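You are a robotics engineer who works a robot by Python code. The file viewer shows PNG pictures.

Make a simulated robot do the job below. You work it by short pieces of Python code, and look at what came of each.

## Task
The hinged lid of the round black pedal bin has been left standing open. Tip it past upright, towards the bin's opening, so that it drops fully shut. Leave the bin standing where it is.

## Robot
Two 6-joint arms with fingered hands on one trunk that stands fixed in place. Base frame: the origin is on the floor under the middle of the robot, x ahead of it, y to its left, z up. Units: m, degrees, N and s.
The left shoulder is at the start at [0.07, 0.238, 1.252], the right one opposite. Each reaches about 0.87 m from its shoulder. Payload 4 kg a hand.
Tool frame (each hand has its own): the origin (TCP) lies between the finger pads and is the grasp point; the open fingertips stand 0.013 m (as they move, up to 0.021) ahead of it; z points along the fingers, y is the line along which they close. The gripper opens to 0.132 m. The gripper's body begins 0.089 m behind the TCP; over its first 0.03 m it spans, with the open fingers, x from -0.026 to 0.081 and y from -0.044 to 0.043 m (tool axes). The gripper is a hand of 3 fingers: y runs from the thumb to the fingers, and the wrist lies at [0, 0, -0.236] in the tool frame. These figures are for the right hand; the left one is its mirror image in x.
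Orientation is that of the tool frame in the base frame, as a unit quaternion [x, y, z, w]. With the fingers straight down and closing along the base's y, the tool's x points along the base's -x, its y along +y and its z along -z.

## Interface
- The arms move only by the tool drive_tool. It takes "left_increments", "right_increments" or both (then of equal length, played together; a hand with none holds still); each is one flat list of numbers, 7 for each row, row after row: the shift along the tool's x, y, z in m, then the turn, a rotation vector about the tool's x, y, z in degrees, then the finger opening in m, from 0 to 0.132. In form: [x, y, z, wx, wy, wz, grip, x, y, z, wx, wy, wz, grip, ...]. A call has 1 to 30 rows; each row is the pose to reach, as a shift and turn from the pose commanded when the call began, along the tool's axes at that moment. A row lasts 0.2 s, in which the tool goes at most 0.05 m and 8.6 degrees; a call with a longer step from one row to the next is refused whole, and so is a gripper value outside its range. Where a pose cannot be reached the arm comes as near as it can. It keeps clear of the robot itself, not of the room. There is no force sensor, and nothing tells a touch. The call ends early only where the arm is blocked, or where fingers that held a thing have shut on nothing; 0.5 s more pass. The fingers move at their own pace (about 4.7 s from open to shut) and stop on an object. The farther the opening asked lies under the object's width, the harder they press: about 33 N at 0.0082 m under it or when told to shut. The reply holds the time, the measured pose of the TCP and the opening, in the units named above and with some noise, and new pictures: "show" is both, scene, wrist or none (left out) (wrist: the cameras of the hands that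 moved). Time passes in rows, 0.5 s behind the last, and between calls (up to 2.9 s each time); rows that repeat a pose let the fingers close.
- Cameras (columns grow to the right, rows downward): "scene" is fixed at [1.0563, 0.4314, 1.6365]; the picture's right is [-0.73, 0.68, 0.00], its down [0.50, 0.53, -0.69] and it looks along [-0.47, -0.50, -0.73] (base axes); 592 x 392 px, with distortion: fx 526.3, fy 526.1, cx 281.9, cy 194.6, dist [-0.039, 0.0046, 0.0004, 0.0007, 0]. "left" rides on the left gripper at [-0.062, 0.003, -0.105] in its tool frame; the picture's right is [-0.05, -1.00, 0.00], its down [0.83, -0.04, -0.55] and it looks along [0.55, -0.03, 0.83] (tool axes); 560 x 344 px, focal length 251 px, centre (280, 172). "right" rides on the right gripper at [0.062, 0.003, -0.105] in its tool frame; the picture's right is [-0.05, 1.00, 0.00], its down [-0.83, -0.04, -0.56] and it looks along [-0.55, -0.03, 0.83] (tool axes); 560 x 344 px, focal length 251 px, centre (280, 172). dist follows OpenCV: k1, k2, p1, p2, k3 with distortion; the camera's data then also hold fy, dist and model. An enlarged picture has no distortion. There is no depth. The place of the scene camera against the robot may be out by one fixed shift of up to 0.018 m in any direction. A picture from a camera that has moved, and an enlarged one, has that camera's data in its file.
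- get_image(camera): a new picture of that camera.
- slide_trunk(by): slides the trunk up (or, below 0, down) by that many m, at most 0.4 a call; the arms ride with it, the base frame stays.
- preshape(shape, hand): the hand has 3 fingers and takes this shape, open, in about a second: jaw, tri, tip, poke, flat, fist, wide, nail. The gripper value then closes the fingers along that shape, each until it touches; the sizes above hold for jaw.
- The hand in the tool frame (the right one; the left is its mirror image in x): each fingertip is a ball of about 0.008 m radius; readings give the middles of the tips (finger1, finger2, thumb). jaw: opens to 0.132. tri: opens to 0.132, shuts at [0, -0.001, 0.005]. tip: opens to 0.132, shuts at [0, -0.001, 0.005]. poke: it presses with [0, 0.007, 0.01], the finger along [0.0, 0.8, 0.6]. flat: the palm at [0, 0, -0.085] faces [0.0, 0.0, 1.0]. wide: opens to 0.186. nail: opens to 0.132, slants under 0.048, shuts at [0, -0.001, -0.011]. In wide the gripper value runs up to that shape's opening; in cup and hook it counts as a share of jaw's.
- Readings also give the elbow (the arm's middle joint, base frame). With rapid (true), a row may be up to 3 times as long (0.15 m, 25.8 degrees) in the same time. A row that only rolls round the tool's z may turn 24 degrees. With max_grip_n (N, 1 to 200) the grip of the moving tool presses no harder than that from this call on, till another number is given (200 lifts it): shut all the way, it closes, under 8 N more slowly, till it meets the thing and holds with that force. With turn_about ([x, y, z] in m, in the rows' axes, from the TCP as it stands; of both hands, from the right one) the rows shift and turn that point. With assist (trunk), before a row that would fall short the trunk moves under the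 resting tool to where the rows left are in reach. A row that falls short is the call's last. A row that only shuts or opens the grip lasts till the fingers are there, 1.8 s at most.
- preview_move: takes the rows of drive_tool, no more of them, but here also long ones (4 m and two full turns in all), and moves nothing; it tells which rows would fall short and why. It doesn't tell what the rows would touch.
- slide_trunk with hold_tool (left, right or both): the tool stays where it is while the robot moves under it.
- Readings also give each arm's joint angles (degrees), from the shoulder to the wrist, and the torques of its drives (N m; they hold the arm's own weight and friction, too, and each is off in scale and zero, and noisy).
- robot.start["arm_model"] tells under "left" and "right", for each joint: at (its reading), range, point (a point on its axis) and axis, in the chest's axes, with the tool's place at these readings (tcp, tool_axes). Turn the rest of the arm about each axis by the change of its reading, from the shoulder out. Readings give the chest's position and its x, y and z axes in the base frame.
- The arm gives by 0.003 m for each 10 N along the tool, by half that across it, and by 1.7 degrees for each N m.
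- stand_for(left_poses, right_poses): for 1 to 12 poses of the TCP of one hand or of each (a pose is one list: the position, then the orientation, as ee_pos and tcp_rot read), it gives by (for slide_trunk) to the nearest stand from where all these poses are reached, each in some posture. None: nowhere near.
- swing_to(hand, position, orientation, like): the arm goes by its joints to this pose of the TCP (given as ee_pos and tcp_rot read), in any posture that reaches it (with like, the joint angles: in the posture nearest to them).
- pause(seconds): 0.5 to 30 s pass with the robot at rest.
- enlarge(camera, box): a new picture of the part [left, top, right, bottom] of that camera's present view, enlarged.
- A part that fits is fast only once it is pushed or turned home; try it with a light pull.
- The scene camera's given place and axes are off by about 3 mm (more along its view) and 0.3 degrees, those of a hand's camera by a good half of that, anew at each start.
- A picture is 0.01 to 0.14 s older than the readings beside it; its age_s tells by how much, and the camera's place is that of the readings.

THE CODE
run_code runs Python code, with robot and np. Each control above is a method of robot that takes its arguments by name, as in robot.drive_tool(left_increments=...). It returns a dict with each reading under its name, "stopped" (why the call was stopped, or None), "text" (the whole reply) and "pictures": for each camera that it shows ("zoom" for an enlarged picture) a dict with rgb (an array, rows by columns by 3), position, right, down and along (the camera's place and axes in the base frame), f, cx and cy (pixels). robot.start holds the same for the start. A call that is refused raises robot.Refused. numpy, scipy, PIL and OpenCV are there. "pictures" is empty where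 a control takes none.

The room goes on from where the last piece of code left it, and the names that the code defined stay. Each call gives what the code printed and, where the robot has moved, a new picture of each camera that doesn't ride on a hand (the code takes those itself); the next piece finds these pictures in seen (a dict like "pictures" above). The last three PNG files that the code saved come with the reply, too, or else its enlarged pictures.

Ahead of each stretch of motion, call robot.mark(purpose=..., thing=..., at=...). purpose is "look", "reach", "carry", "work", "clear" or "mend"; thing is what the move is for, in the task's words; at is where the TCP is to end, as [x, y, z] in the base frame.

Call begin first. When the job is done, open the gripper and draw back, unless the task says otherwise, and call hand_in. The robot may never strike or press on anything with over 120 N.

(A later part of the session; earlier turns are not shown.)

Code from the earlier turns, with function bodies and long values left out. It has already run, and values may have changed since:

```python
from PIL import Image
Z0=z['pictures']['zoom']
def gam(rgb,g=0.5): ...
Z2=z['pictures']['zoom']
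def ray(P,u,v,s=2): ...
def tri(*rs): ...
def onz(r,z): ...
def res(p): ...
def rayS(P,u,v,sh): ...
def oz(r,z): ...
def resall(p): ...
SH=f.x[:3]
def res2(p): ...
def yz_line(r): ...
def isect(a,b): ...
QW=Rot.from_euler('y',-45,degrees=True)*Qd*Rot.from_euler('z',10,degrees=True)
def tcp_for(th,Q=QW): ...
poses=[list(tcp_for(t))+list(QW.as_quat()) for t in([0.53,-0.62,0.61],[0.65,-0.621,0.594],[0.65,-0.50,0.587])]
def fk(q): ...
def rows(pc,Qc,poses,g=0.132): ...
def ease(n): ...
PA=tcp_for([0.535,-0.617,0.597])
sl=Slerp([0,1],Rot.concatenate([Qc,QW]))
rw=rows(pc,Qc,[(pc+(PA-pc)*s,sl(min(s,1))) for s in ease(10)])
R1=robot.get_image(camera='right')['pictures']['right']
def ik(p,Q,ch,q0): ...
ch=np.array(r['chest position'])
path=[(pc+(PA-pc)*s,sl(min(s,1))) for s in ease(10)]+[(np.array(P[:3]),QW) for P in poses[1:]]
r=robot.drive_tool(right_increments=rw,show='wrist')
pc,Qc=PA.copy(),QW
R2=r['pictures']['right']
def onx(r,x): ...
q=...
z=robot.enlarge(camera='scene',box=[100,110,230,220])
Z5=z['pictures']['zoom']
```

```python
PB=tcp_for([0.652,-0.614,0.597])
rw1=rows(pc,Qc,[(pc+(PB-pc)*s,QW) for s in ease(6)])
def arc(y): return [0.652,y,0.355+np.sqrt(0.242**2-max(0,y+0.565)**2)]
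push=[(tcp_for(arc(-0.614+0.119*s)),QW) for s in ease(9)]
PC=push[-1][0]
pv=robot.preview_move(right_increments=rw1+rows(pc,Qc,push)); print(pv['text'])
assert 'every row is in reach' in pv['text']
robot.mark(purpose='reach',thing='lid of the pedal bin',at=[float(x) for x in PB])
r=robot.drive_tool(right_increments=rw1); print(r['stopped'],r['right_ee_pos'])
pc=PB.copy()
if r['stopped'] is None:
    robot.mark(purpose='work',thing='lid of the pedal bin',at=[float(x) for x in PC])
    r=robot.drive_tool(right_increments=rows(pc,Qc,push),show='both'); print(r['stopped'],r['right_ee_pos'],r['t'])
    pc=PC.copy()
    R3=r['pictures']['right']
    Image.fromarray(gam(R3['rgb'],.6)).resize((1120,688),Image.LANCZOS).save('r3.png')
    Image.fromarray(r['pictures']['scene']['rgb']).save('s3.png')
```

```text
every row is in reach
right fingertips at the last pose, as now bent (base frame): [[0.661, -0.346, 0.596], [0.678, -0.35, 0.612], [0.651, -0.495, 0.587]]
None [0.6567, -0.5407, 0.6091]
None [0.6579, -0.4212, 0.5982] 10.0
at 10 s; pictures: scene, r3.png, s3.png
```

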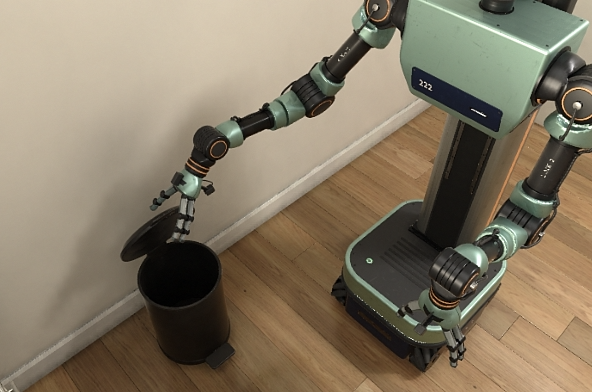

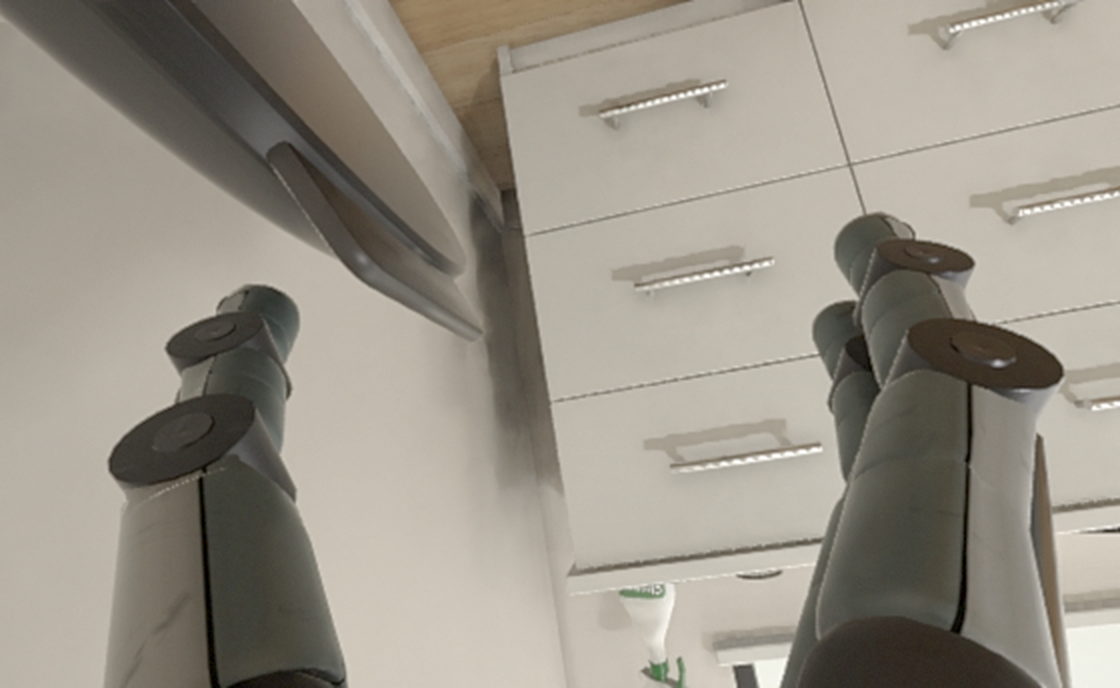

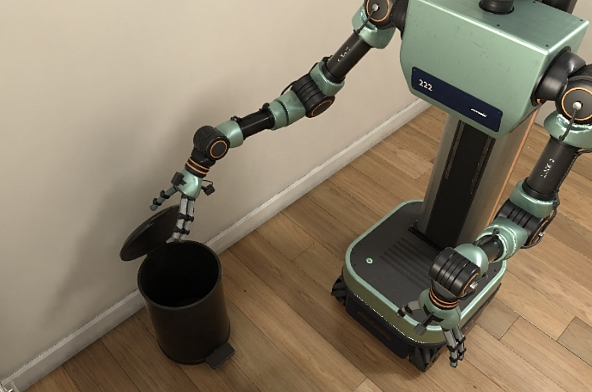

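```python
z=robot.enlarge(camera='scene',box=[80,160,280,380]); Z6=z['pictures']['zoom']; print(z['text'][:200])
Image.fromarray(gam(Z6['rgb'])).resize((1184,786),Image.LANCZOS).save('z6.png')
```

```text
1.77 times; it has an f, cx and cy of its own
at 11 s; pictures: z6.png
```

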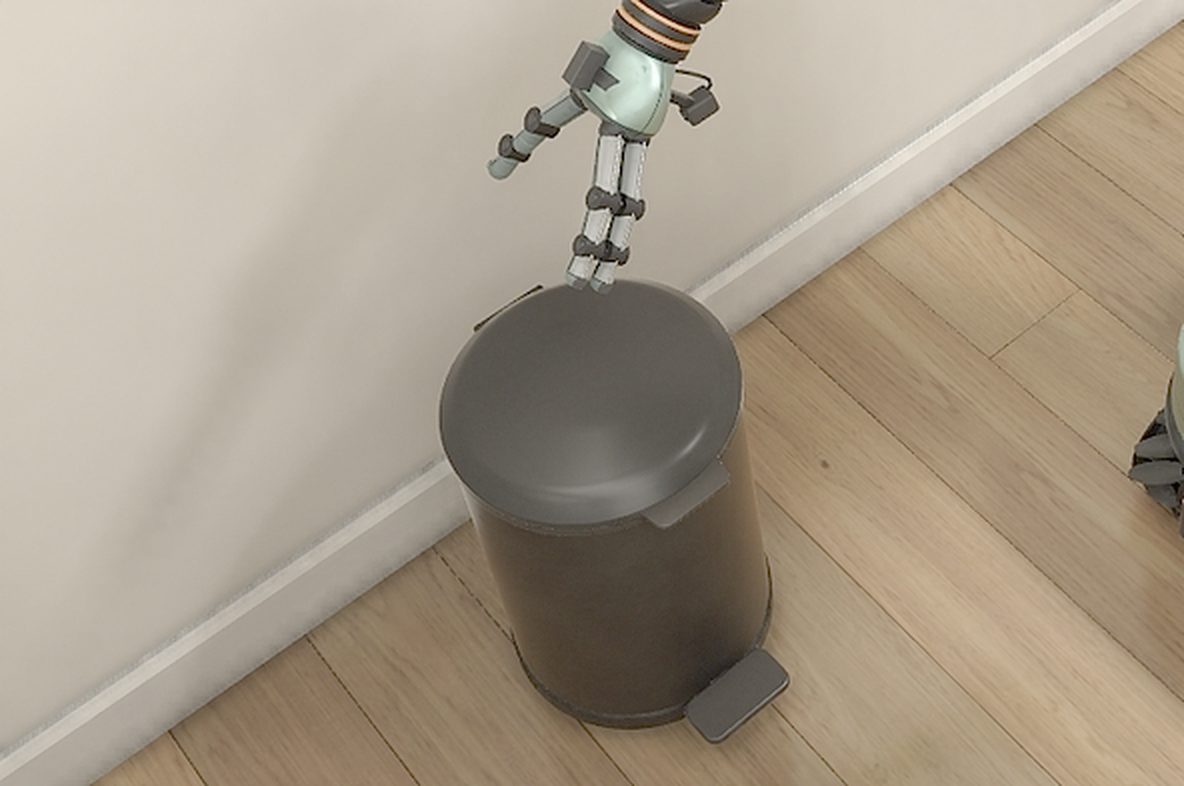

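```python
PD=pc+np.array([-0.11,0.0,0.07])
robot.mark(purpose='clear',thing='lid of the pedal bin',at=[float(x) for x in PD])
r=robot.drive_tool(right_increments=rows(pc,Qc,[(pc+(PD-pc)*s,QW) for s in ease(5)])); print(r['stopped'],r['right_ee_pos'])
pc=PD.copy()
z=robot.enlarge(camera='scene',box=[125,230,235,320]); Z7=z['pictures']['zoom']
Image.fromarray(gam(Z7['rgb'])).resize((1184,786),Image.LANCZOS).save('z7.png')
z=robot.enlarge(camera='scene',box=[80,160,280,380]); Z8=z['pictures']['zoom']
Image.fromarray(gam((Z8['rgb']*0.5+Z0['rgb']*0.5))).resize((1184,786),Image.LANCZOS).save('blend.png')
print('tab corners',onx(rayS(Z0,662,529,SH),0.6769),onx(rayS(Z0,729,480,SH),0.6129))
```

```text
None [0.5476, -0.4212, 0.6682]
tab corners [ 0.6769 -0.3014  0.3474] [ 0.6129 -0.2974  0.3533]
at 12 s; pictures: scene, z7.png, blend.png
```

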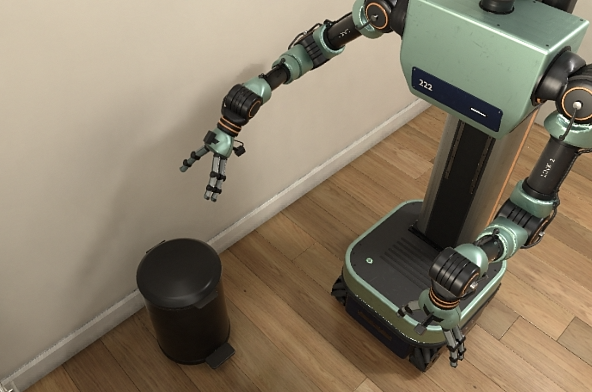

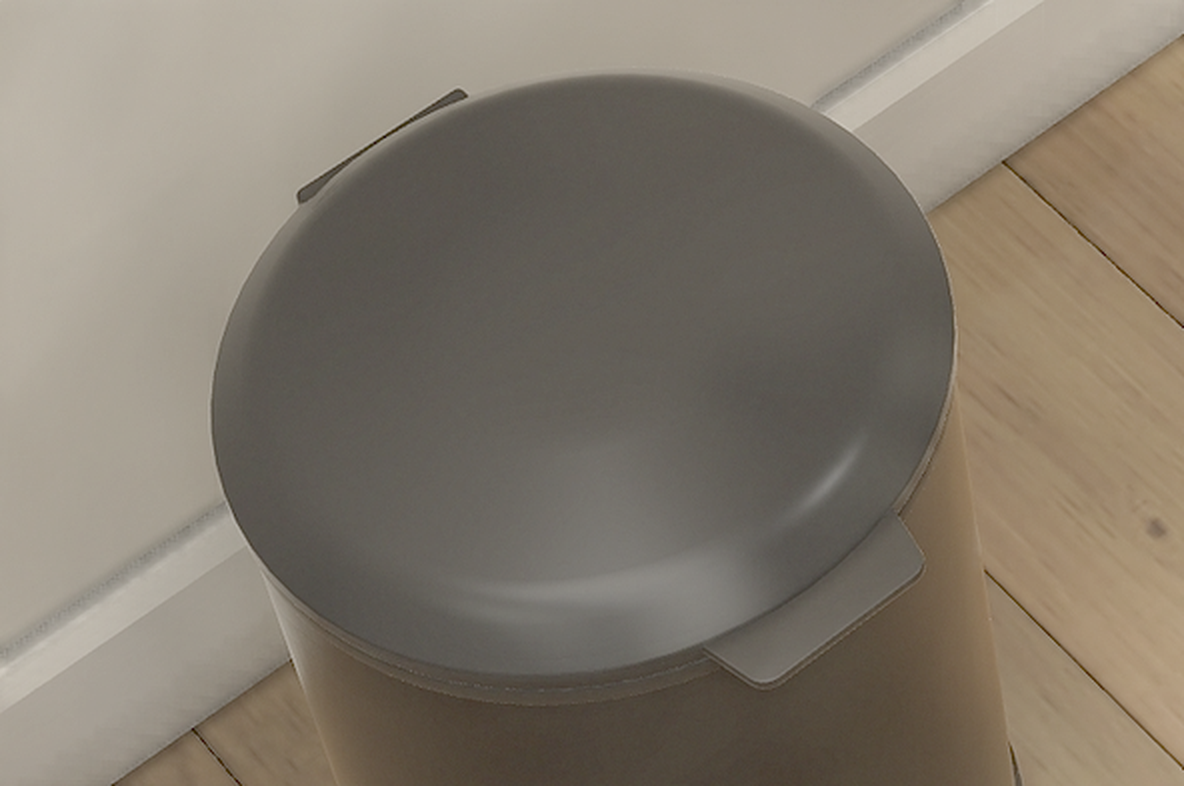

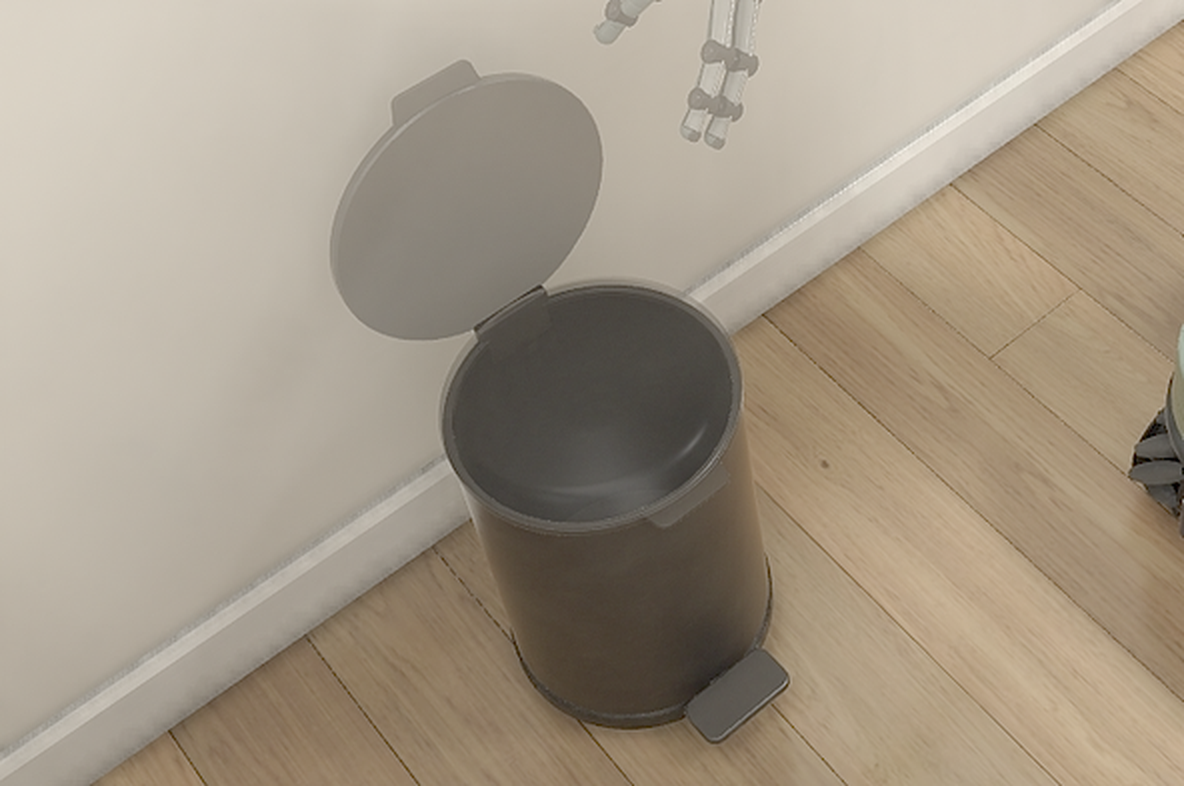

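Request:
hand_in()

```text
Handed in.
```

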